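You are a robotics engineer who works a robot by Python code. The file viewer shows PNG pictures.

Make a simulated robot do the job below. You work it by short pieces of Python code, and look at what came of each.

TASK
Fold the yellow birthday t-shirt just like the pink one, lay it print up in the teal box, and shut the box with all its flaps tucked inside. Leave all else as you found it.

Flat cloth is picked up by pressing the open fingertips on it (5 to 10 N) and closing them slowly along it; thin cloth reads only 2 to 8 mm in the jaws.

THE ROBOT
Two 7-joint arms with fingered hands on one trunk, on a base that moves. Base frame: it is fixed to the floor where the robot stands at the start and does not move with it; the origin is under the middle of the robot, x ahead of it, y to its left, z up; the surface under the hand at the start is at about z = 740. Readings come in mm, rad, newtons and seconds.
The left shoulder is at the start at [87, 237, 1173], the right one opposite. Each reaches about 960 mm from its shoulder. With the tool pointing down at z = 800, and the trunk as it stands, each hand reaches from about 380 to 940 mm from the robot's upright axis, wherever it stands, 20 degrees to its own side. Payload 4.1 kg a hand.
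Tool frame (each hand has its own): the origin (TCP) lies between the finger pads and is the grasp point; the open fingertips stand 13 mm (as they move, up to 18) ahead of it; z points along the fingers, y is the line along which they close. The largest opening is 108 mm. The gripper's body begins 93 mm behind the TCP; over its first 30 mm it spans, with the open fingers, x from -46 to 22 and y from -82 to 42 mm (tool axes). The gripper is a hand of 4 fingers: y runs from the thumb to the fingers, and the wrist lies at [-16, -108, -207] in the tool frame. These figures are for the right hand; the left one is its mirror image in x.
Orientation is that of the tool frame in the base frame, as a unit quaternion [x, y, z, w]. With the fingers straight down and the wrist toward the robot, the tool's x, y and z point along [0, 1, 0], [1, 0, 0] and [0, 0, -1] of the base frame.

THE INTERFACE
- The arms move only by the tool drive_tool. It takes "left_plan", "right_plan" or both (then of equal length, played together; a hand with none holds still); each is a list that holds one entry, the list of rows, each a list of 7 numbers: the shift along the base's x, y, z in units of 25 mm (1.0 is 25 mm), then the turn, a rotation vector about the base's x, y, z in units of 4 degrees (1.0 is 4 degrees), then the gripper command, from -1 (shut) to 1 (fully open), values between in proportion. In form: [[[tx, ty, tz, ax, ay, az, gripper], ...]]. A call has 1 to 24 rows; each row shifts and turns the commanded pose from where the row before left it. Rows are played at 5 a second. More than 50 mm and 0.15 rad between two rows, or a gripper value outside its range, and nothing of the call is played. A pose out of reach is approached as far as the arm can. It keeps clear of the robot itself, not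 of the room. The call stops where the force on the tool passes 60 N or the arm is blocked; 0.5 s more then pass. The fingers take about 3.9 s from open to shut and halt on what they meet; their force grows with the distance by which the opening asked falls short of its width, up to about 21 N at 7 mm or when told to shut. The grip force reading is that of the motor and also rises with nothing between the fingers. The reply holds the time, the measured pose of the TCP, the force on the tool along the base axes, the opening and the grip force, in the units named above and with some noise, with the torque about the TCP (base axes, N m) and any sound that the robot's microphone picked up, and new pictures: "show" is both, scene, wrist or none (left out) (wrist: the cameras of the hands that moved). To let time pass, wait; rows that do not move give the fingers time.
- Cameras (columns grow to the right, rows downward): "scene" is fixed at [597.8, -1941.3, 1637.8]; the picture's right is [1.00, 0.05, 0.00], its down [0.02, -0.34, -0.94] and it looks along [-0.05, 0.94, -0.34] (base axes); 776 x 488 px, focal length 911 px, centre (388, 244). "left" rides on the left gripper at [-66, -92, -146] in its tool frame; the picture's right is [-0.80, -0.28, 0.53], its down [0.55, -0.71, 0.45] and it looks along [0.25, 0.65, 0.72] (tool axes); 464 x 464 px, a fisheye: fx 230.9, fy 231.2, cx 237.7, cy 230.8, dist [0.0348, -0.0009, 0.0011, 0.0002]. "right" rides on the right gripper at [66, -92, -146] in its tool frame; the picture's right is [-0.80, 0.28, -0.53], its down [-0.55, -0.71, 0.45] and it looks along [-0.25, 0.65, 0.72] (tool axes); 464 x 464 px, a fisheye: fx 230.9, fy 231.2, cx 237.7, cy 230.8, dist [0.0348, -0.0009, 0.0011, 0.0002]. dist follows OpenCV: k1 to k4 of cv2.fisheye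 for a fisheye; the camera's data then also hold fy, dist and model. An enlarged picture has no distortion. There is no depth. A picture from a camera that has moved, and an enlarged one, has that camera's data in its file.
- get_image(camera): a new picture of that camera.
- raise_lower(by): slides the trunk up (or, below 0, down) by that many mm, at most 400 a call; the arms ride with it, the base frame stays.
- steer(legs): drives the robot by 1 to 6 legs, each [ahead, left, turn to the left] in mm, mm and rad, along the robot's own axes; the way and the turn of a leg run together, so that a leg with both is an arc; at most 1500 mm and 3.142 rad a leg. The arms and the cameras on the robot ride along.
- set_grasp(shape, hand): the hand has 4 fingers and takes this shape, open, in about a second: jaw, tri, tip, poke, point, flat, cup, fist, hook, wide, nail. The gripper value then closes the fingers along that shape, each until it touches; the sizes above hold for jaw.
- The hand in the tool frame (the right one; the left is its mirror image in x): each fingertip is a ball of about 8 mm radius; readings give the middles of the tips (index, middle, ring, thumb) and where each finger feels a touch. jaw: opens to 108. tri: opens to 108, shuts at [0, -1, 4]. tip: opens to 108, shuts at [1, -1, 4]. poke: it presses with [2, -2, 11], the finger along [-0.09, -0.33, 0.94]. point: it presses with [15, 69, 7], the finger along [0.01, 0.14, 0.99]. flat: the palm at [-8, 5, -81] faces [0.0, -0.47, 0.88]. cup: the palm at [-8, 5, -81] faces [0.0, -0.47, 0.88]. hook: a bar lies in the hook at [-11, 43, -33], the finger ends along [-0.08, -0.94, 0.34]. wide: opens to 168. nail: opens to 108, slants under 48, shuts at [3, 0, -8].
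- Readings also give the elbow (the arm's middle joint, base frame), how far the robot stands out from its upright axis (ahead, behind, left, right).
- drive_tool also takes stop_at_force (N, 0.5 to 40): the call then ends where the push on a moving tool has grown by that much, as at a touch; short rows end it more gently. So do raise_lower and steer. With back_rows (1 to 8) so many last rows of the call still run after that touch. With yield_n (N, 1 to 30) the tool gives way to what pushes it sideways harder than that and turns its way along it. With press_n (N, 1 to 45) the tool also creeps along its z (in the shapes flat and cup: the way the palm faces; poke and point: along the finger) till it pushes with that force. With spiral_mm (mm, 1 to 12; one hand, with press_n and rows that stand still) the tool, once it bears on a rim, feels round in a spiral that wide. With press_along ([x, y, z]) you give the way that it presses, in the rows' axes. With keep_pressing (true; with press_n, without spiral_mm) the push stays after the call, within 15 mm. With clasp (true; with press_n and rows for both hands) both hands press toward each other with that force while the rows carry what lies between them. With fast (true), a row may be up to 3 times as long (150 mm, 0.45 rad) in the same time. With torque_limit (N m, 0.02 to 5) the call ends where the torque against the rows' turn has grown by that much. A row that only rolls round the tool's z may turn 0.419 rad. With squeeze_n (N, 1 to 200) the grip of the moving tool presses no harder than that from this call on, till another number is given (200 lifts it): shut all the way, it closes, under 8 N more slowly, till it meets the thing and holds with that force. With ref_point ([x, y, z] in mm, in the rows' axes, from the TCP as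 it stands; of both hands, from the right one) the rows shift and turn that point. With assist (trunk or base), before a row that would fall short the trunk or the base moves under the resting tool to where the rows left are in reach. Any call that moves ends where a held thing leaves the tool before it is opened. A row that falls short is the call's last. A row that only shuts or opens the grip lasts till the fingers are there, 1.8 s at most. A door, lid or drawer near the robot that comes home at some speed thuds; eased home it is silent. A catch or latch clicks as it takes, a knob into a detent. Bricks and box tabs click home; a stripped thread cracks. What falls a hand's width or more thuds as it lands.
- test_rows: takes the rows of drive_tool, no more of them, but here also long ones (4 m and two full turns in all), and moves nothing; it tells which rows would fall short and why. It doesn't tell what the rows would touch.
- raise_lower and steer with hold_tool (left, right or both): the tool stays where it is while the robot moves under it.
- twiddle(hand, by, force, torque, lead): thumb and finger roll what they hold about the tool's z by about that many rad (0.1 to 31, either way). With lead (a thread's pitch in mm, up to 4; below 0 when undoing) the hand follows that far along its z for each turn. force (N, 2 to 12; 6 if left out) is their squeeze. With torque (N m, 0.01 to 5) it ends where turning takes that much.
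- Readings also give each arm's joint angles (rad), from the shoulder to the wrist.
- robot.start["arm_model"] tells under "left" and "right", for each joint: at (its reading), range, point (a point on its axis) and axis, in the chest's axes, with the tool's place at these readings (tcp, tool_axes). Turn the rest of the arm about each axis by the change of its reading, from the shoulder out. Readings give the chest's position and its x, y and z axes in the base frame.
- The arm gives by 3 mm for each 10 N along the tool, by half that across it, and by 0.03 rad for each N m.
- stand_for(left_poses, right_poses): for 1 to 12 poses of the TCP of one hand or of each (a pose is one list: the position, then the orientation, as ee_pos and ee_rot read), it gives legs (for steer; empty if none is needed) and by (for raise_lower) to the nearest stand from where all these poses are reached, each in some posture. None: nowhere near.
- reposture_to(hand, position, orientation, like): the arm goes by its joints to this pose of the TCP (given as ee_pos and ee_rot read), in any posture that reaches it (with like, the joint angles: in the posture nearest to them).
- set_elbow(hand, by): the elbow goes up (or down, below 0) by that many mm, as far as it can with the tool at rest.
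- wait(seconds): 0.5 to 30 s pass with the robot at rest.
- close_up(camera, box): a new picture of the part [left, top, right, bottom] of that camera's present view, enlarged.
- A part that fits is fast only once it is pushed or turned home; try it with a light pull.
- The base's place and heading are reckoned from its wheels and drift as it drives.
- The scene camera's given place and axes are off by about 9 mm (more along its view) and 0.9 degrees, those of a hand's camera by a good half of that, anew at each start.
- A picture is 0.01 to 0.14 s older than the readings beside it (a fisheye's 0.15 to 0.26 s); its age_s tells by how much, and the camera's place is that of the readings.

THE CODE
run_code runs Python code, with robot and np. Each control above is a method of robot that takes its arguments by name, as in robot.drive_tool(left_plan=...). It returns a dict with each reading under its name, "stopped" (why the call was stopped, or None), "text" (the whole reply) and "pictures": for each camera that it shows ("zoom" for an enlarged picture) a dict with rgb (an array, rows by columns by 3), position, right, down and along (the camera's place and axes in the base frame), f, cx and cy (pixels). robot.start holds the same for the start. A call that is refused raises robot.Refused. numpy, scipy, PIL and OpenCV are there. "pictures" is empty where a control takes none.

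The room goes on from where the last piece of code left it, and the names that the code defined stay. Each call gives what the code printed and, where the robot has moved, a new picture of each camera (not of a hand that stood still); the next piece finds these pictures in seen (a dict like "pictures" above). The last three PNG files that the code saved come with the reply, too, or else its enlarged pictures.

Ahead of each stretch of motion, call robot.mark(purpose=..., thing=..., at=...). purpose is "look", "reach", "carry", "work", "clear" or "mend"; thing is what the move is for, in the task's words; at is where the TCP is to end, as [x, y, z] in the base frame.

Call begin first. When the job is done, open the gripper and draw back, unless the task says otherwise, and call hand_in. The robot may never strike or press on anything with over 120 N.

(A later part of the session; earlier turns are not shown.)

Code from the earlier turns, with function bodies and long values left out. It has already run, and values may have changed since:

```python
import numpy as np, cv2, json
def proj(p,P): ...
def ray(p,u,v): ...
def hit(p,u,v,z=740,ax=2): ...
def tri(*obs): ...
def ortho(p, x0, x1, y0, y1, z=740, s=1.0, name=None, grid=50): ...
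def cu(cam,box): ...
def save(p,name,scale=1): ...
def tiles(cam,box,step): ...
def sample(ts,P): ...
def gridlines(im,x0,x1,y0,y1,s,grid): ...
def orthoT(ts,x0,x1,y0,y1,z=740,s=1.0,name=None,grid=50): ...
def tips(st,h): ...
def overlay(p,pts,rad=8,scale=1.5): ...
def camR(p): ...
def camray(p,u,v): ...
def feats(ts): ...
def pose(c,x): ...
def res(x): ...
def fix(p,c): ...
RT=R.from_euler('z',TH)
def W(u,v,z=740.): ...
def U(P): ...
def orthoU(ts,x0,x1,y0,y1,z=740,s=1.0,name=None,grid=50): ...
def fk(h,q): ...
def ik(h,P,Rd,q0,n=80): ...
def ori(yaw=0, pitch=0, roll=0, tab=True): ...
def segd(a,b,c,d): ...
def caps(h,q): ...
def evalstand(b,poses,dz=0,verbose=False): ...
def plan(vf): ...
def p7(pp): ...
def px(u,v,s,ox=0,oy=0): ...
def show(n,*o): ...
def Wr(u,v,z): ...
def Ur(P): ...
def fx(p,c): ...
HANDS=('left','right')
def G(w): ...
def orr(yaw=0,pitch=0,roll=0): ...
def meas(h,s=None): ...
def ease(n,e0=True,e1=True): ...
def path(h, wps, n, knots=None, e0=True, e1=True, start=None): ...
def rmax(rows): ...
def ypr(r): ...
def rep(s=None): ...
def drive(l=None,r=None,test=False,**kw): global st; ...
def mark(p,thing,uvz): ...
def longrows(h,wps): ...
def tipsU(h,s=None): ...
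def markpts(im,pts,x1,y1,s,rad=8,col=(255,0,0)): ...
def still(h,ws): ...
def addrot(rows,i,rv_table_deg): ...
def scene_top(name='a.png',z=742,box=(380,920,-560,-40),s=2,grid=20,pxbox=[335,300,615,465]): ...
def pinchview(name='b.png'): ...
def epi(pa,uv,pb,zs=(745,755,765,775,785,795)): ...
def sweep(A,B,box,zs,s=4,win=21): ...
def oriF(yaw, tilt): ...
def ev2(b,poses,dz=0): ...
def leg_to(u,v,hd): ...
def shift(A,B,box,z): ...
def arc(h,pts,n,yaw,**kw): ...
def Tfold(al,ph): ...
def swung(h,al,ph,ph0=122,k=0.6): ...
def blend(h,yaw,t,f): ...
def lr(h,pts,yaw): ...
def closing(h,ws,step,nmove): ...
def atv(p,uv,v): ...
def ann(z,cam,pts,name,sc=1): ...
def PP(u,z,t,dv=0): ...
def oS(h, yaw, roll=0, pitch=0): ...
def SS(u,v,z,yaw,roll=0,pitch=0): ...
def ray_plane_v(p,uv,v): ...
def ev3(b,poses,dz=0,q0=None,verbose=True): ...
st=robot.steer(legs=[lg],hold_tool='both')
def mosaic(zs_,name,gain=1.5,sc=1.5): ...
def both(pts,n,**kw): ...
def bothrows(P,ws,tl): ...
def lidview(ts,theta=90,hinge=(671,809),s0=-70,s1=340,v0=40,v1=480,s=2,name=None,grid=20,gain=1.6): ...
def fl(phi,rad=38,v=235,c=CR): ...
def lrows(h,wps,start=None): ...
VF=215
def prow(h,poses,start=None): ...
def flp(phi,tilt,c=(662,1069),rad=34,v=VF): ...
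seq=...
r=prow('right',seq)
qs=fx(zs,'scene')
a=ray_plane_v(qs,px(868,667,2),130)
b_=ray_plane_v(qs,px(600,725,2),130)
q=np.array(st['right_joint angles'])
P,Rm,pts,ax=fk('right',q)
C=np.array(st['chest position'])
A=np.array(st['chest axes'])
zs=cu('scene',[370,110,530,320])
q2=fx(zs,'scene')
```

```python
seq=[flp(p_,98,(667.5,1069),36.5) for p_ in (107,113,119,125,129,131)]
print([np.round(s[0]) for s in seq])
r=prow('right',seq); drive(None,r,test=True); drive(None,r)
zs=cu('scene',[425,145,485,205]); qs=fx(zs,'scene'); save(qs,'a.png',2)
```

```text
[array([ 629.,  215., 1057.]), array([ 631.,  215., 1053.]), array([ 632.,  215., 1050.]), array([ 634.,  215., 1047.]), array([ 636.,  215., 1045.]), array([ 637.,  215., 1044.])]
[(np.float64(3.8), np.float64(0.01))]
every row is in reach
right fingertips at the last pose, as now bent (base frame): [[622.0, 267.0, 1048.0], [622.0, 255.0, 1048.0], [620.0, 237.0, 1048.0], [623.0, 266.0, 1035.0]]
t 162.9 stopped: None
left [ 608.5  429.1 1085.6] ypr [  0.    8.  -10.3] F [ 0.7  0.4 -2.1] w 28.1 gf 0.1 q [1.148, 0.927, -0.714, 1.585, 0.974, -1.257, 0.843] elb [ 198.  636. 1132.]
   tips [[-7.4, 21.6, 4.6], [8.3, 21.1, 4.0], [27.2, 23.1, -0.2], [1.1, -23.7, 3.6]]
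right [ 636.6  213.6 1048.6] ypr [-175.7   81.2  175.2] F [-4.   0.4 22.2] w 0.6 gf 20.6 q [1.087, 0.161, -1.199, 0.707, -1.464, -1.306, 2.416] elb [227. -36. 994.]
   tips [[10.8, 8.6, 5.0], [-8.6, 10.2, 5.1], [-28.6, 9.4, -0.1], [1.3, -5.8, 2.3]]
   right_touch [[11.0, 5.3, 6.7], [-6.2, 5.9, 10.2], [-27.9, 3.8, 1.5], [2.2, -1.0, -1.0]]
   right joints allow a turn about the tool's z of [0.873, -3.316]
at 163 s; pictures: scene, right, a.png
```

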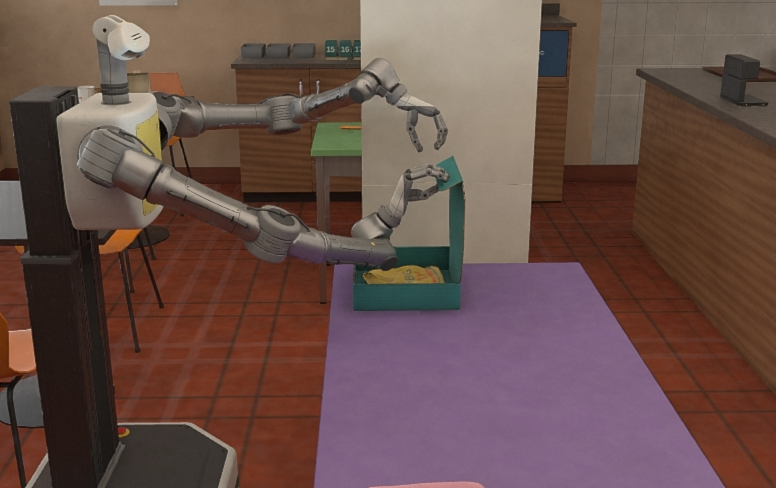

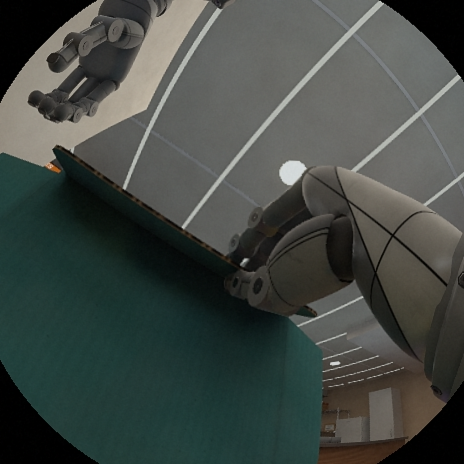

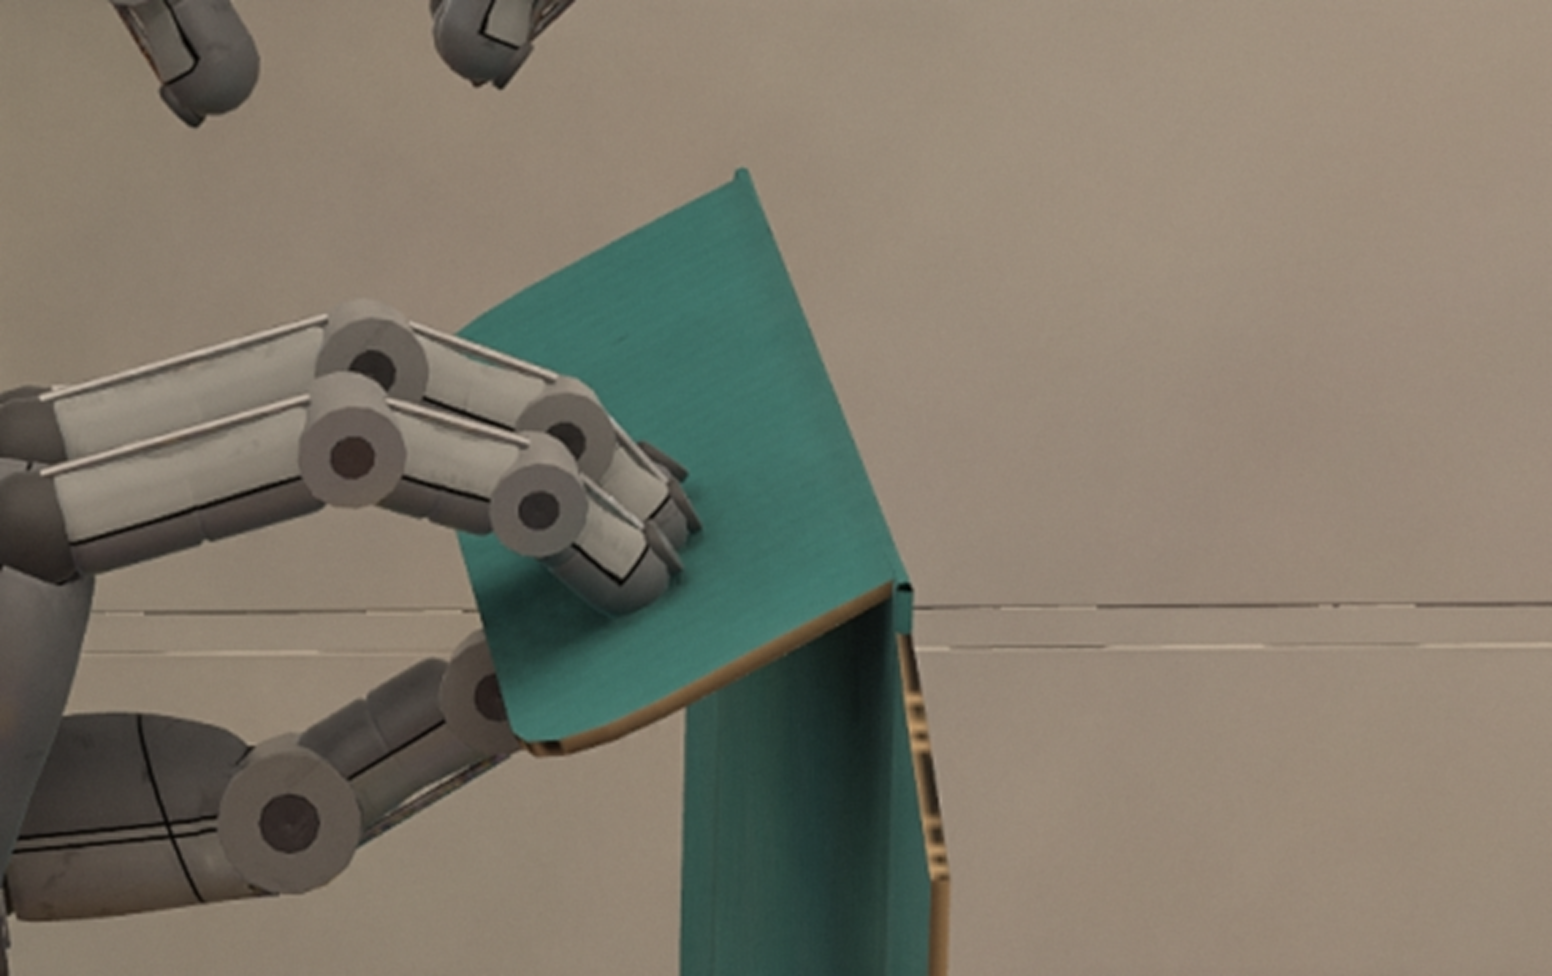

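```python
a=ray_plane_v(qs,px(893,587,2),130); b_=ray_plane_v(qs,px(660,712,2),130); print(a,b_,np.degrees(np.arctan2(a[0]-b_[0],b_[2]-a[2])))
start=(Wr(639.3,VF,1041.7),oS('right',0,0,98))
mark('clear','teal box front flap',(630,VF,1066))
seq=[((638,VF,1046),98,4),((636.5,VF,1050),98,10),((635,VF,1053),97,16),((634,VF,1056),96,22),((633,VF,1058.5),95,28),((632,VF,1061),94,34),((631,VF,1063),93,40),((630,VF,1065),92,45),((630,VF,1066),91,46)]
r=prow('right',[(p,oS('right',0,0,t),w) for p,t,w in seq],start); drive(None,r)
zs=cu('scene',[425,140,485,200]); qs=fx(zs,'scene'); save(qs,'a.png',2)
```

```text
[ 672.778  130.    1067.865] [ 638.721  130.    1049.031] 118.9433520500804
t 165.2 stopped: None
left [ 609.8  429.6 1084.8] ypr [  0.    8.  -10.3] F [ 0.1 -0.7 -1.4] w 28.1 gf 0.1 q [1.148, 0.929, -0.712, 1.592, 0.974, -1.26, 0.846] elb [ 197.  637. 1133.]
   tips [[-7.4, 21.6, 4.6], [8.3, 21.1, 4.0], [27.2, 23.1, -0.2], [1.1, -23.7, 3.6]]
right [ 628.8  214.9 1065.6] ypr [-160.6   89.4  160.2] F [-0.4  3.7  0.7] w 44.7 gf 0.0 q [1.051, 0.241, -1.133, 0.984, -1.34, -1.19, 2.168] elb [227. -70. 990.]
   tips [[9.4, 31.1, 4.1], [-10.0, 32.1, 4.1], [-26.7, 32.7, -0.1], [-3.3, -31.2, 2.1]]
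   right joints allow a turn about the tool's z of [1.396, -3.142]
at 165 s; pictures: scene, right, a.png
```

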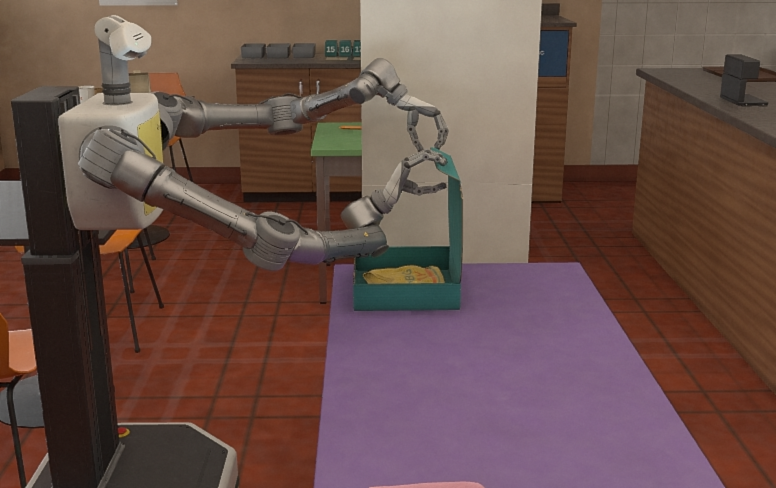

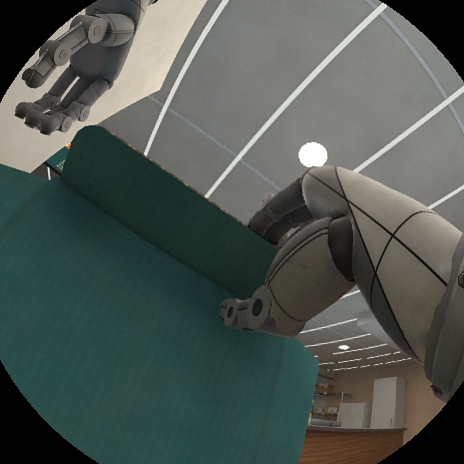

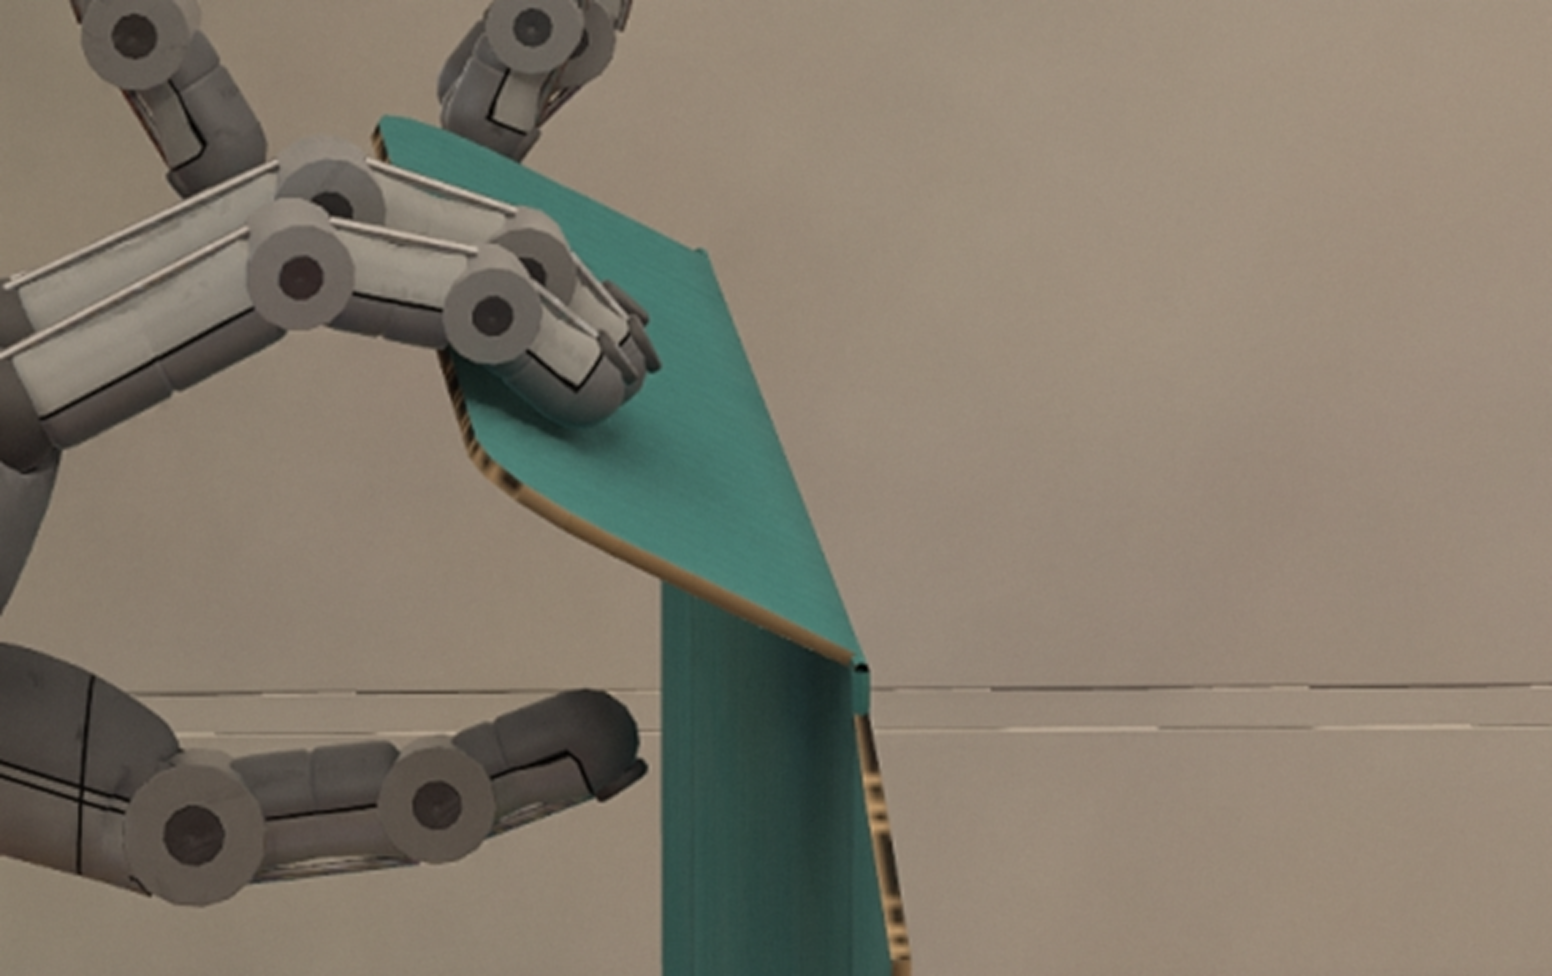

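```python
a=ray_plane_v(qs,px(852,660,2),130); b_=ray_plane_v(qs,px(600,547,2),130); print(a,b_,np.degrees(np.arctan2(a[0]-b_[0],b_[2]-a[2])))
print(tipsU('right')); print(st['text'])
zs=cu('scene',[425,140,485,200]); save(zs,'a.png',2)
```

```text
[ 666.684  130.    1069.192] [ 629.121  130.    1086.637] 65.08812133642539
[[ 632.665  224.197 1096.774]
 [ 632.536  204.794 1097.703]
 [ 628.227  188.118 1098.2  ]
 [ 631.22   211.733 1034.411]]
t: 165.2
left_ee_pos: [573.8, 476.5, 1084.8]
left_ee_rot: [0.68, 0.725, -0.01, 0.113]
left_wrist_force: [0.2, -0.7, -1.4]
left_wrist_torque: [0.13, 0.0, 0.03]
left_width: 28.1
left_grip_force: 0.1
left_shape: jaw
left_fingertips: [[-7.4, 21.6, 4.6], [8.3, 21.1, 4.0], [27.2, 23.1, -0.2], [1.1, -23.7, 3.6]]
left_joint angles: [1.148, 0.929, -0.712, 1.592, 0.974, -1.26, 0.846]
left_elbow: [146.0, 652.0, 1133.0]
right_ee_pos: [609.1, 263.9, 1065.6]
right_ee_rot: [0.481, 0.514, 0.521, 0.484]
right_wrist_force: [-0.7, 3.7, 0.7]
right_wrist_torque: [0.31, -0.08, -0.58]
right_width: 44.7
right_grip_force: 0.0
right_shape: jaw
right_fingertips: [[9.4, 31.1, 4.1], [-10.0, 32.1, 4.1], [-26.7, 32.7, -0.1], [-3.3, -31.2, 2.1]]
right_joint angles: [1.051, 0.241, -1.133, 0.984, -1.34, -1.19, 2.168]
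right_elbow: [230.0, -51.0, 990.0]
right joints allow a turn about the tool's z of: [1.396, -3.142]
trunk travel left (down, up): [-671.0, 269.0]
robot x, y, heading: [-212.4, 157.6, 0.074]
stands out: [870.0, 290.0, 550.0, 320.0]
chest position: [-206.3, 158.9, 1163.7]
chest axes: [[0.9974, 0.0725, -0.0051], [-0.0725, 0.9974, -0.0013], [0.005, 0.0017, 1.0]]
at 165 s; pictures: a.png
```

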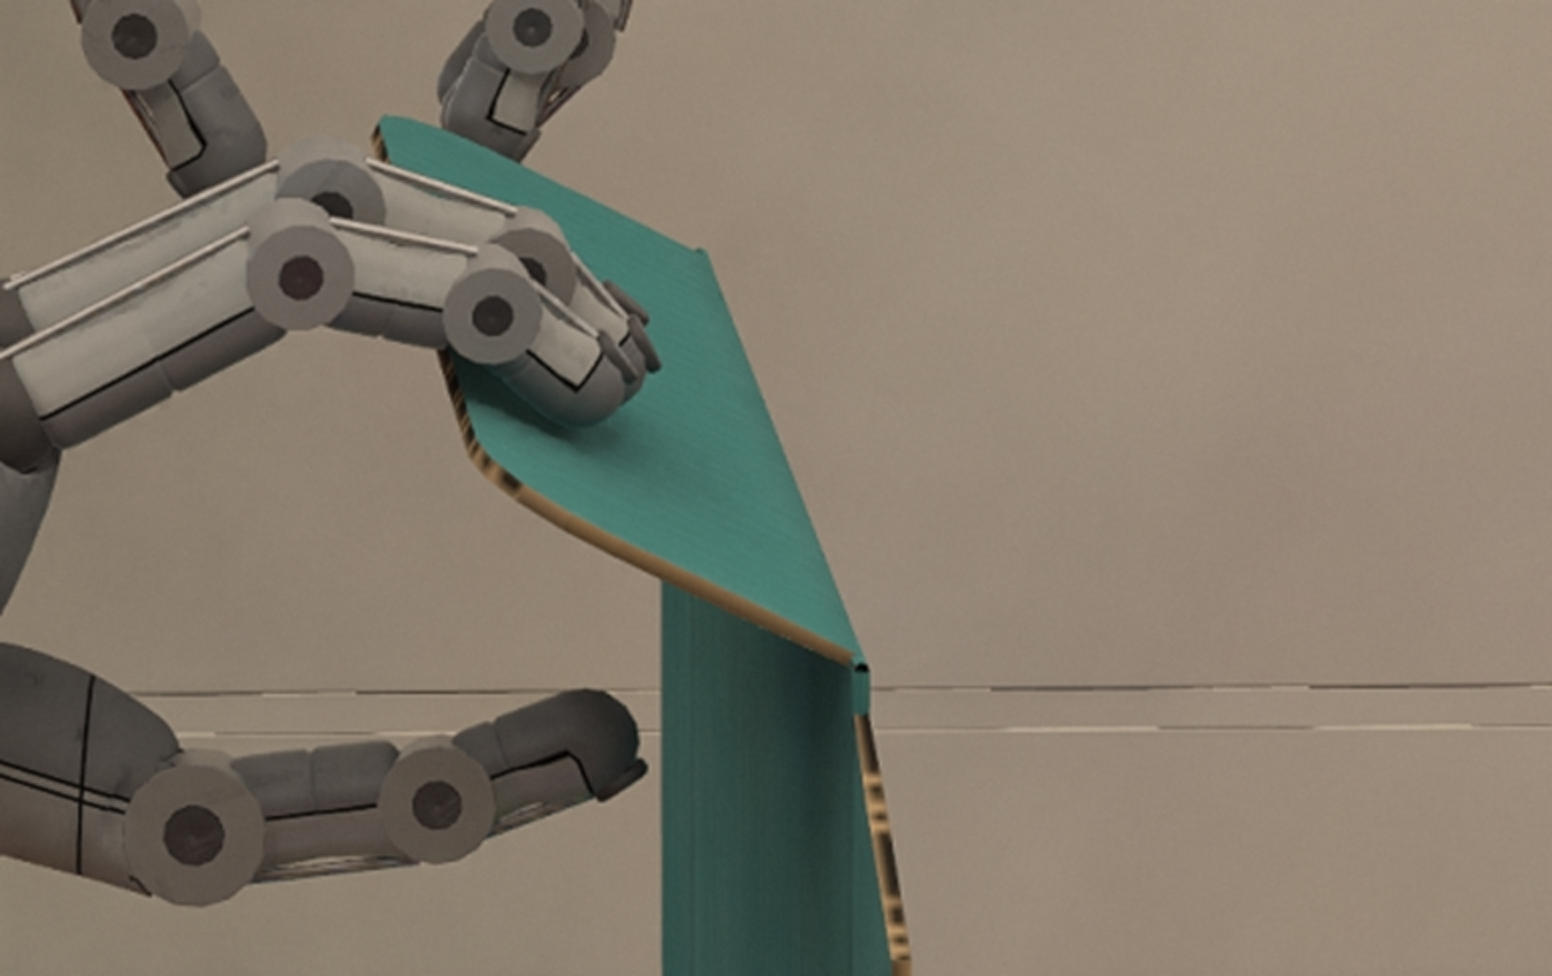

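```python
def caps2(h,q):
    p,Rm,pts,ax=fk(h,q); sg=1 if h=='right' else -1
    e=pts[4]+ax[4]*((pts[5]-pts[4])@ax[4]); d=e-pts[5]; d/=np.linalg.norm(d)
    f0=pts[4]+ax[4]*((pts[3]-pts[4])@ax[4])
    cam=p+Rm@[66*sg,-92,-146]; kn=p+Rm@[-12*sg,10,-90]
    return [(pts[1],pts[3],60),(f0,pts[4],60),(pts[4],e,42),(e,e+d*15,42),(pts[5],pts[6],50),(pts[6],p+Rm@[-16*sg,-70,-160],42),(p+Rm@[-16*sg,-70,-160],kn,38),(cam,cam,25)]
def pil(q,st_=None):
    s=st_ or st; C=np.array(s['chest position']); A=np.array(s['chest axes'])
    out=[]
    for a in caps2('left',q):
        out.append(round(min(np.hypot(max(427-p[0],0),max(625-p[1],0))-a[2] for p in [Ur(C+(a[0]+(a[1]-a[0])*t)@A) for t in np.linspace(0,1,15)])))
    return out
print('now',pil(np.array(st['left_joint angles'])))
def ev4(poses,q0=None):
    C=np.array(st['chest position']); A=np.array(st['chest axes']); q={h:np.array(st[h+'_joint angles']) for h in HANDS}
    for name,pr_,pl_ in poses:
        o=[]
        for h,pp in(('right',pr_),('left',pl_)):
            q[h],e1,e2=ik(h,A@(Wr(*pp[0])-C),A@pp[1].as_matrix(),q[h],n=150)
            o.append((round(e1+300*e2),np.round(q[h],2).tolist()))
        c=min(segd(a[0],a[1],b_[0],b_[1])-a[2]-b_[2] for a in caps2('left',q['left']) for b_ in caps2('right',q['right']))
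        print(name,'arms',round(c),'pillar',min(pil(q['left'])),'| R',o[0],'| L',o[1])
VC=258.7
ev4([('t1',((600,130,1085),oS('right',0,5,60)),((640,436,1080),oS('left',0,8,10))),('t2',*SS(650,80,1075,0,8,25)),('pinch',*SS(670,77.5,1030,0,8,15)),('30',*SS(650,82,1030,-35,12,15)),('70',*SS(627,109,1030,-62,15,15)),('open',*SS(598,148,1025,-40,15,15)),('45',*SS(450,148,935,-40,15,10)),('18',*SS(410,148,850,-40,15,0))])
```

```text
now [169, 82, 83, 148, 92, 108, 113, 209]
t1 arms 214 pillar 69 | R (0, [0.94, 0.51, -0.93, 1.64, -0.55, -1.04, 1.49]) | L (0, [1.18, 0.88, -0.75, 1.46, 0.92, -1.2, 0.78])
t2 arms 217 pillar 83 | R (0, [1.18, 0.61, -0.86, 1.53, 0.42, -1.15, 1.12]) | L (0, [1.04, 0.9, -0.73, 1.58, 0.63, -0.98, 0.92])
pinch arms 222 pillar 67 | R (0, [1.23, 0.56, -0.89, 1.34, 0.61, -1.13, 1.02]) | L (0, [1.12, 0.84, -0.8, 1.39, 0.81, -1.01, 0.8])
30 arms 155 pillar 81 | R (0, [1.24, 0.43, -0.82, 1.31, 0.45, -1.52, 1.56]) | L (0, [1.11, 0.75, -0.75, 1.44, 0.59, -1.4, 1.42])
70 arms 46 pillar 103 | R (0, [1.29, 0.28, -0.74, 1.18, 0.44, -1.81, 1.92]) | L (0, [1.16, 0.62, -0.7, 1.39, 0.57, -1.75, 1.81])
open arms 35 pillar 109 | R (0, [1.21, 0.34, -0.81, 1.45, 0.4, -1.7, 1.74]) | L (0, [1.07, 0.69, -0.73, 1.65, 0.55, -1.61, 1.63])
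45 arms 35 pillar 172 | R (0, [0.94, 0.37, -0.89, 1.93, 0.34, -1.98, 1.93]) | L (0, [0.77, 0.77, -0.74, 2.13, 0.49, -1.81, 1.81])
18 arms 35 pillar 180 | R (0, [0.84, 0.37, -0.95, 1.92, 0.42, -1.96, 1.97]) | L (0, [0.66, 0.75, -0.79, 2.11, 0.52, -1.8, 1.82])
at 165 s; pictures: none, as the robot has not moved
```

```python
HG=np.array([671.,808.5])
def lidpt(s,d,th,hg=None):
    hg=HG if hg is None else hg; t=np.radians(th)
    return hg[0]-s*np.cos(t)-d*np.sin(t), hg[1]+s*np.sin(t)-d*np.cos(t)
def idxp(h,P,yaw,roll,pitch,w):
    # TCP pose from the wanted place of the index tip (P given for the right hand, mirrored for the left)
    sg=1 if h=='right' else -1; o=oS(h,yaw,roll,pitch); P=np.array(P,float)
    if h=='left': P[1]=2*VC-P[1]
    return (tuple(P-RT.inv().apply(o.apply([9*sg,8.4+.49*w,4]))),o,w)
def swing(h,th,yaw=-40,roll=15,pitch=15,w=108,s=218,d=33,v=118):
    u,z=lidpt(s,d,th); return idxp(h,(u,v,z),yaw,roll,pitch,w)
for yaw_end,pe in ((-40,0),(-30,5)):
    W_={}
    for h,i in(('right',0),('left',1)):
        t1=((600,130,1085),oS('right',0,5,60)) if i==0 else ((640,436,1080),oS('left',0,8,10))
        W_[h]=[t1]+[x[i] for x in (SS(650,80,1075,0,8,25),SS(670,77.5,1030,0,8,15),SS(650,82,1030,-35,12,15),SS(627,109,1030,-62,15,15))]
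        W_[h]+=[swing(h,th,yw,15,pt,w)[:2] for th,yw,pt,w in [(90,-40,15,108),(75,-35,15,108),(60,yaw_end,15,108),(45,yaw_end,12,108),(30,yaw_end,8,108),(19,yaw_end,pe,108),(15,-42,8,42),(12,-42,8,42)]]
    t=robot.test_rows(left_plan=[lrows('left',W_['left'])],right_plan=[lrows('right',W_['right'])]); print(t['text'])
```

```text
every row is in reach
left fingertips at the last pose, as now bent (base frame): [[412.0, 430.0, 821.0], [400.0, 442.0, 817.0], [388.0, 455.0, 816.0], [374.0, 405.0, 823.0]]
right fingertips at the last pose, as now bent (base frame): [[441.0, 152.0, 821.0], [431.0, 137.0, 816.0], [421.0, 123.0, 815.0], [384.0, 180.0, 823.0]]
every row is in reach
left fingertips at the last pose, as now bent (base frame): [[412.0, 430.0, 821.0], [400.0, 442.0, 817.0], [388.0, 455.0, 816.0], [374.0, 405.0, 823.0]]
right fingertips at the last pose, as now bent (base frame): [[441.0, 152.0, 821.0], [431.0, 137.0, 816.0], [421.0, 123.0, 815.0], [384.0, 180.0, 823.0]]
at 165 s; pictures: scene
```

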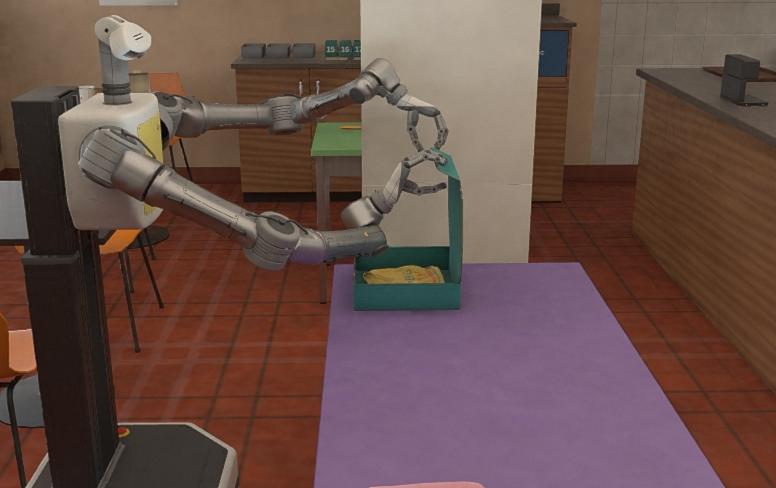

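```python
mark('reach','teal box side flaps',(669,77.5,1030))
r=path('right',[((600,185,1083),oS('right',0,1,80),45),((598,128,1088),oS('right',0,4,60),40),((630,85,1082),oS('right',0,7,36),34),((662,77,1068),oS('right',0,8,20),30),((669,77.5,1030),oS('right',0,8,13),28)],20)
l=path('left',[((640,437,1082),oS('left',0,9,10),30),((664,440,1068),oS('left',0,8,12),30),((669,2*VC-77.5,1030),oS('left',0,8,13),28)],20)
drive(l,r,test=True); drive(l,r)
print(pil(np.array(st['left_joint angles'])))
zs=cu('scene',[400,120,520,240]); save(zs,'a.png',2)
```

```text
[(np.float64(6.2), np.float64(0.007)), (np.float64(18.9), np.float64(0.074))]
every row is in reach
left fingertips at the last pose, as now bent (base frame): [[655.0, 484.0, 1031.0], [654.0, 501.0, 1030.0], [653.0, 520.0, 1032.0], [610.0, 490.0, 1022.0]]
right fingertips at the last pose, as now bent (base frame): [[690.0, 142.0, 1034.0], [693.0, 123.0, 1032.0], [695.0, 106.0, 1033.0], [631.0, 125.0, 1019.0]]
t 170.3 stopped: None
left [ 669.   439.2 1030.2] ypr [-0.2 13.2 -8.1] F [ 0.4 -0.3 -1.2] w 27.5 gf 0.1 q [1.124, 0.836, -0.782, 1.391, 0.84, -1.049, 0.775] elb [ 210.  611. 1107.]
   tips [[-7.9, 21.2, 4.4], [10.3, 21.8, 3.7], [27.2, 23.1, -0.2], [1.1, -23.7, 3.6]]
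right [ 670.3   77.5 1028.5] ypr [-0.2 13.   7.9] F [-0.7  0.6  1. ] w 28.1 gf 0.0 q [1.236, 0.546, -0.869, 1.33, 0.634, -1.169, 0.995] elb [ 254. -164. 1099.]
   tips [[9.6, 21.0, 4.4], [-9.8, 20.9, 4.3], [-28.3, 22.7, 0.1], [-0.4, -22.3, 2.7]]
   left joints allow a turn about the tool's z of [1.047, -1.571]
   right joints allow a turn about the tool's z of [1.222, -1.222]
[155, 67, 72, 148, 90, 104, 109, 205]
at 170 s; pictures: scene, right, left, a.png
```

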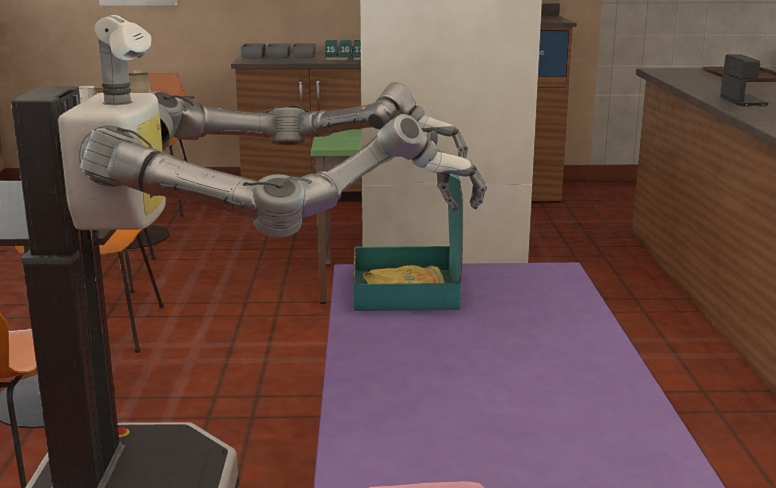

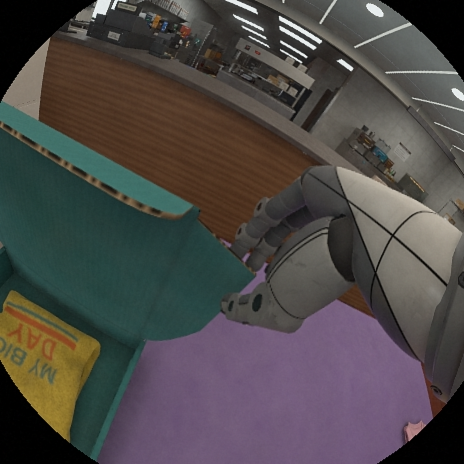

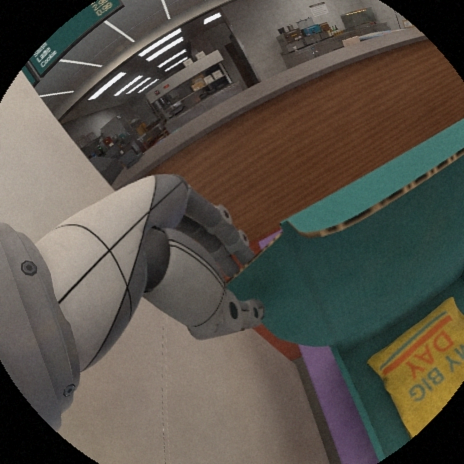

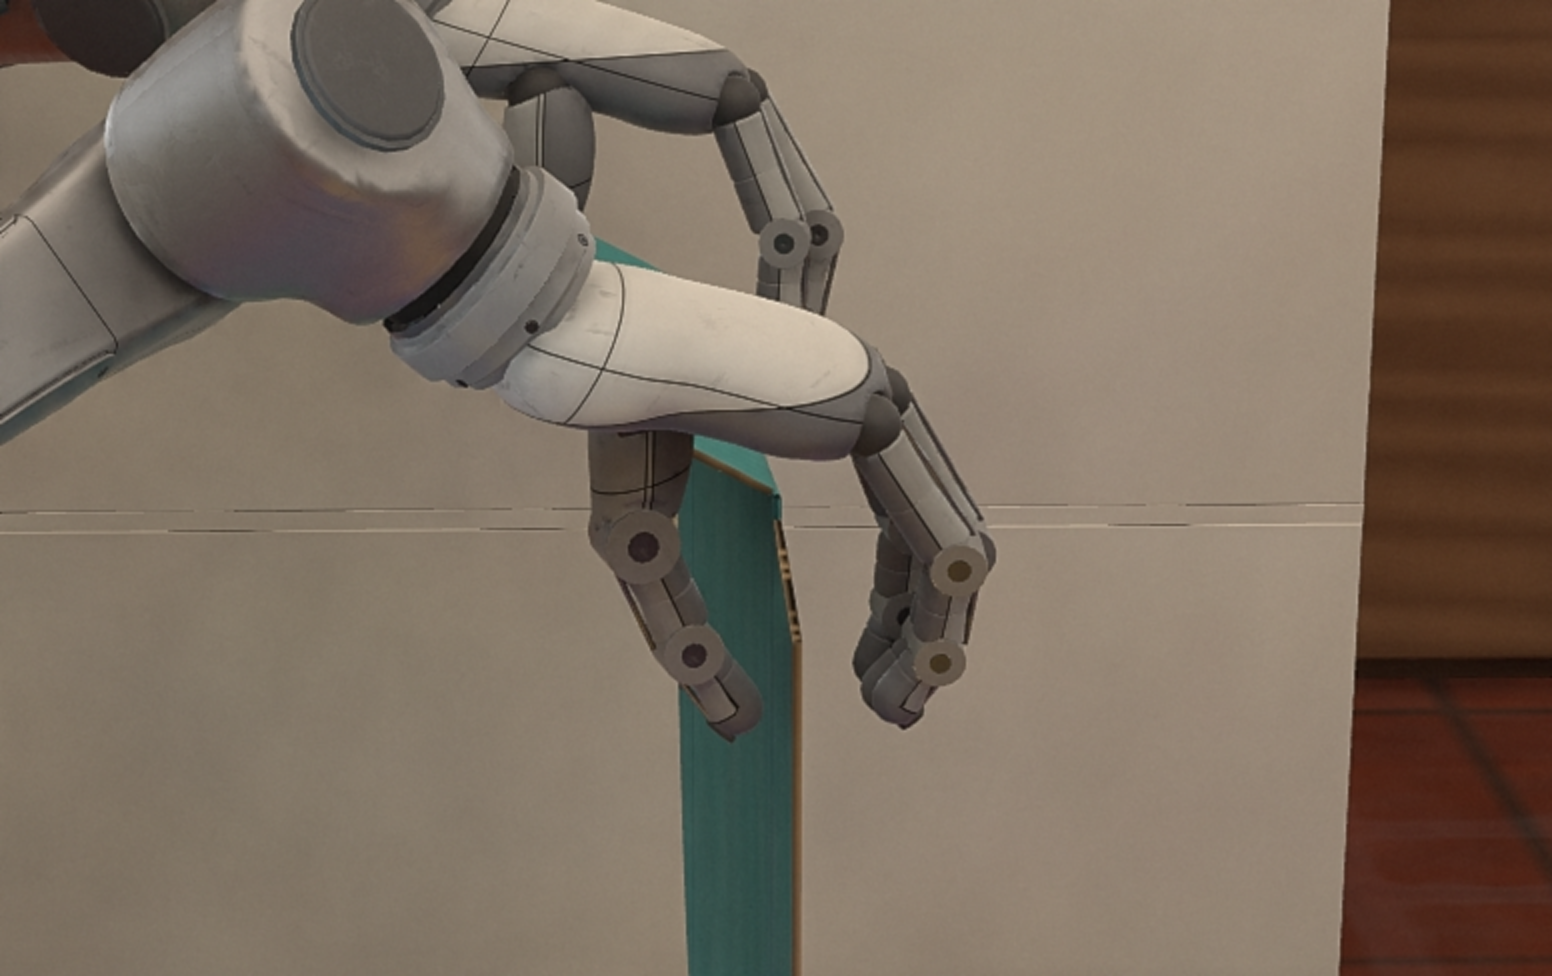

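```python
qs=fx(zs,'scene')
a=ray_plane_v(qs,px(773,492,2),130); b_=ray_plane_v(qs,px(697,455,2),130); print(a,b_,np.degrees(np.arctan2(a[0]-b_[0],b_[2]-a[2])))
print('R flap corner',ray_plane_v(qs,px(797,641,2),66))
print(tipsU('right'),tipsU('left'))
zr=cu('right',[160,190,290,330]); zl=cu('left',[195,205,325,345]); qr=fx(zr,'right'); ql=fx(zl,'left'); mosaic([ql,qr],'a.png',1.5,2)
```

```text
[ 666.515  130.    1069.482] [ 643.813  130.    1080.903] 63.29325849326405
R flap corner [ 667.789   66.    1042.249]
[[ 691.467   87.523 1030.254]
 [ 691.881   68.29  1027.744]
 [ 693.206   49.385 1029.738]
 [ 649.172   77.523 1020.826]] [[ 690.362  430.729 1031.865]
 [ 691.42   448.843 1030.183]
 [ 692.395  466.121 1031.924]
 [ 646.772  439.87  1021.185]]
at 170 s; pictures: a.png
```

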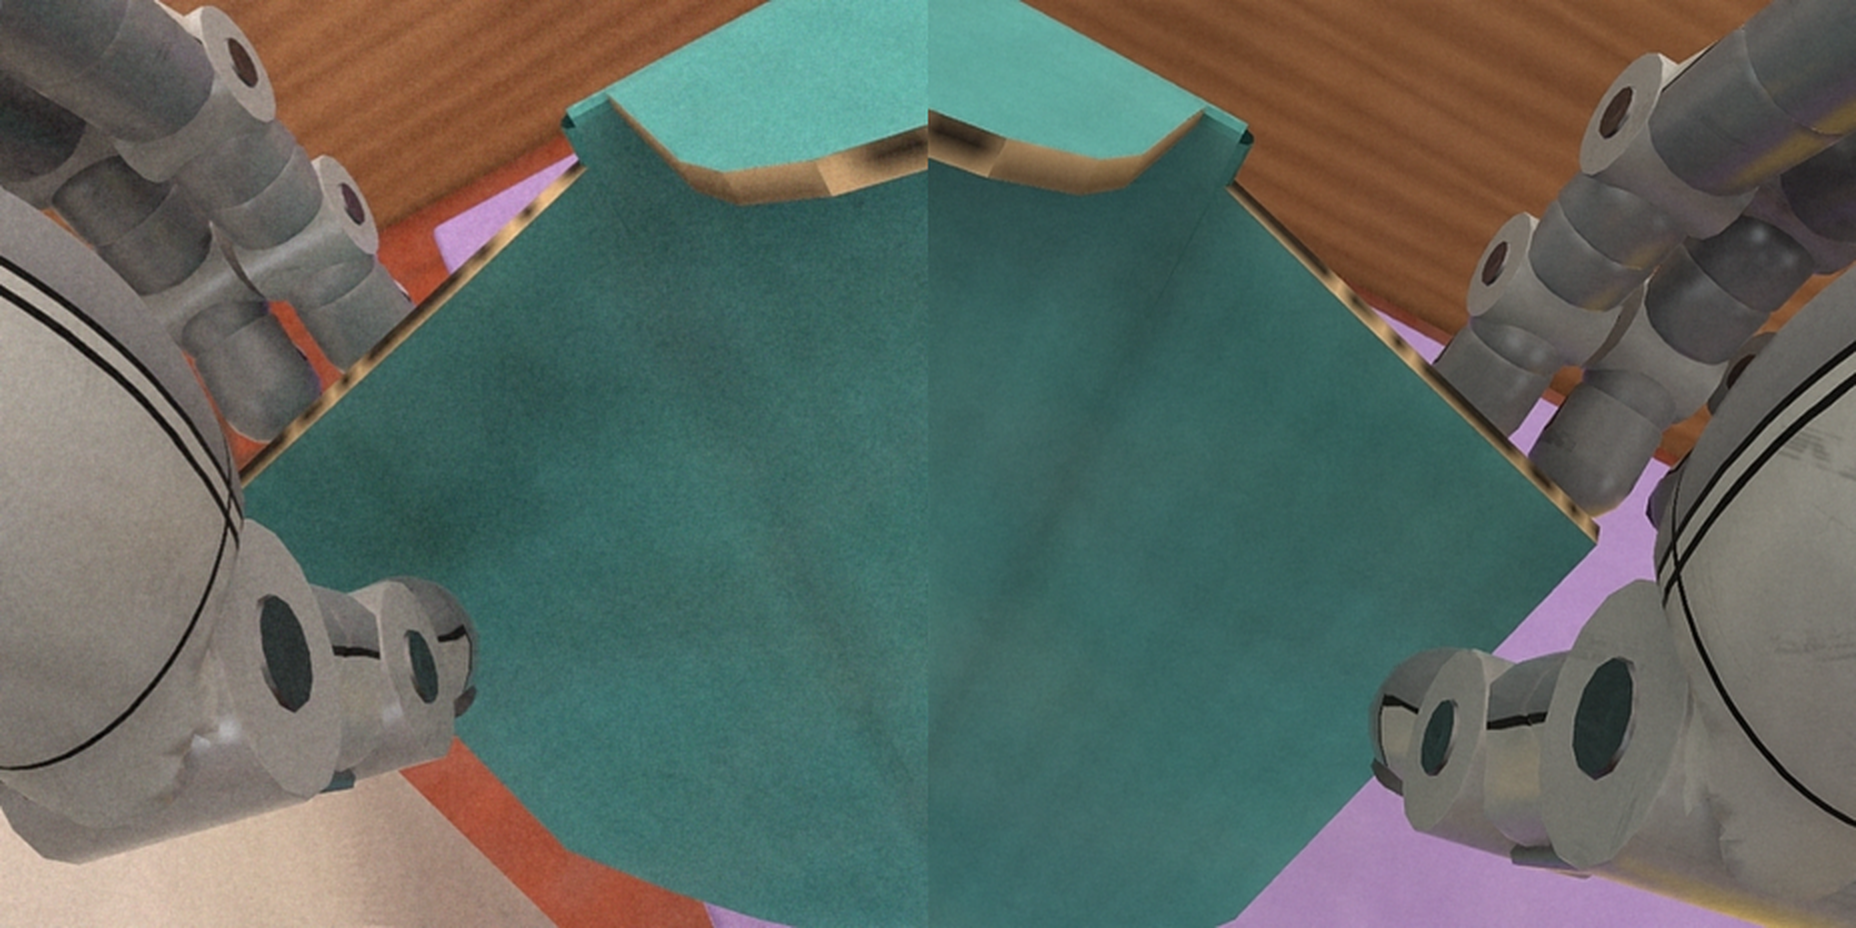

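```python
print('R outer',U(hit(qr,*px(1597,541,2,928),1041.5)),'R inner',U(hit(qr,*px(1226,186,2,928),1061.5)),'R crease end',U(hit(qr,*px(1248,139,2,928),1069)),'R ff',U(hit(qr,*px(1203,110,2,928),1070)))
print('L inner',U(hit(ql,*px(586,168,2),1061.5)),'L crease end',U(hit(ql,*px(568,122,2),1069)),'L ff',U(hit(ql,*px(612,96,2),1070)))
def ray_plane_u(p,uv,u): 
    o=U(p['position']); d=RT.inv().apply(ray(p,*uv)); return o+d*(u-o[0])/d[0]
print('R edge',ray_plane_u(qr,px(1597,541,2,928),664.5),ray_plane_u(qr,px(1236,918,2,928),666.5),'R crease',ray_plane_u(qr,px(1100,425,2,928),665),ray_plane_u(qr,px(1226,186,2,928),664))
print('L edge',ray_plane_u(ql,px(565,848,2),666.5),'L crease',ray_plane_u(ql,px(800,570,2),665.5),ray_plane_u(ql,px(586,168,2),664),'L top',ray_plane_u(ql,px(245,487,2),664.5))
```

```text
R outer [ 667.251   69.302 1041.5  ] R inner [ 667.885  127.156 1061.5  ] R crease end [ 666.895  127.345 1069.   ] R ff [ 666.164  132.56  1070.   ]
L inner [ 666.072  393.95  1061.5  ] L crease end [ 665.55   393.402 1069.   ] L ff [ 664.705  388.092 1070.   ]
R edge [ 664.5     70.552 1044.173] [666.5    70.356 927.362] R crease [ 665.     127.165 1022.534] [ 664.     127.01  1064.597]
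L edge [666.5   451.947 922.076] L crease [665.5   393.42  971.896] [ 664.     394.018 1063.338] L top [ 664.5    449.121 1042.554]
at 170 s; pictures: none, as the robot has not moved
```

```python
VC=260.45
def sidep(h,phi,yaw,roll,pitch,w,z=1026,inn=0,rad=43.5,ucr=667.3,vcr=127.2):
    sg=1 if h=='right' else -1; o=oS(h,yaw,roll,pitch); a=np.radians(phi)
    P=np.array([ucr-rad*np.sin(a),vcr-rad*np.cos(a)+inn,z])
    if h=='left': P[1]=2*VC-P[1]
    return (tuple(P-RT.inv().apply(o.apply([4*sg,0,3.5]))),o,w)
CMD={}
def go2(fn,seq,test=False,**kw):
    rows={}
    for h in HANDS:
        ps=[fn(h,*s) for s in seq]; rows[h]=prow(h,ps,CMD.get(h))
        if not test: CMD[h]=(Wr(*ps[-1][0]),ps[-1][1])
    s=drive(rows['left'],rows['right'],test=test,**kw)
    if not test:
        for h in HANDS: print(h,'dev',np.round(Ur(meas(h)[0])-Ur(CMD[h][0]),1),'tipsU',np.round(tipsU(h)).tolist())
    return s
mark('work','teal box side flaps',(598,148,1025))
seq=[(0,0,8,13,21,1026,0),(0,0,8,13,14,1026,0),(0,-1,8,13,7,1026,0),(0,-3,8,13,None,1026,0),(1,-6,8,13,None,1026,0),
(3,-11,8.5,13,None,1025.3,0.5),(8,-17,9,13,None,1024.5,1.5),(15,-23,10,13.5,None,1024,2),(22,-29,11,14,None,1024,2),(29,-35,12,14,None,1024,2),(36,-40,12.5,14.5,None,1024,2),(41,-44,13,14.5,None,1024,2),(44,-46,13,15,None,1024,2)]
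go2(sidep,seq,test=True); go2(sidep,seq)
zs=cu('scene',[345,130,505,320]); save(zs,'a.png',2)
```

```text
[(np.float64(5.9), np.float64(0.106)), (np.float64(5.9), np.float64(0.106))]
every row is in reach
left fingertips at the last pose, as now bent (base frame): [[618.0, 485.0, 1024.0], [606.0, 498.0, 1019.0], [594.0, 510.0, 1017.0], [582.0, 458.0, 1022.0]]
right fingertips at the last pose, as now bent (base frame): [[644.0, 138.0, 1027.0], [633.0, 124.0, 1021.0], [623.0, 109.0, 1018.0], [605.0, 158.0, 1024.0]]
t 174.1 stopped: None
left [ 633.4  430.6 1027.5] ypr [ 44.9   1.6 -19.4] F [0.4 8.6 0.6] w 5.2 gf 21.0 q [1.103, 0.717, -0.723, 1.485, 0.559, -1.576, 1.6] elb [ 223.  577. 1082.]
   tips [[-9.4, 8.4, 3.0], [9.2, 10.5, 4.0], [27.7, 5.3, 1.3], [-1.9, -4.2, 0.4]]
right [ 633.4   91.3 1026.5] ypr [-44.8   1.4  19.4] F [ 1.3 -7.8  0.7] w 0.0 gf 20.9 q [1.236, 0.375, -0.787, 1.325, 0.419, -1.689, 1.723] elb [ 260. -103. 1080.]
   tips [[8.5, 5.6, 4.4], [-9.8, 8.5, 4.2], [-27.6, 2.4, -0.5], [0.8, -6.5, 3.1]]
   left_touch [[-8.0, 3.0, 2.8], [9.8, 5.4, 3.1], None, [-2.9, 0.0, 1.3]]
   right_touch [[6.8, 1.5, 4.0], [-11.1, 3.3, 4.3], None, [2.2, -1.8, 3.1]]
   left joints allow a turn about the tool's z of [2.269, -1.222]
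   right joints allow a turn about the tool's z of [0.873, -2.443]
left dev [-0.1  4.1  1.6] tipsU [[646.0, 430.0, 1028.0], [636.0, 443.0, 1021.0], [619.0, 453.0, 1017.0], [632.0, 426.0, 1028.0]]
right dev [-0.1 -3.1  0.6] tipsU [[644.0, 94.0, 1025.0], [634.0, 80.0, 1019.0], [617.0, 71.0, 1018.0], [630.0, 97.0, 1024.0]]
at 174 s; pictures: scene, right, left, a.png
```

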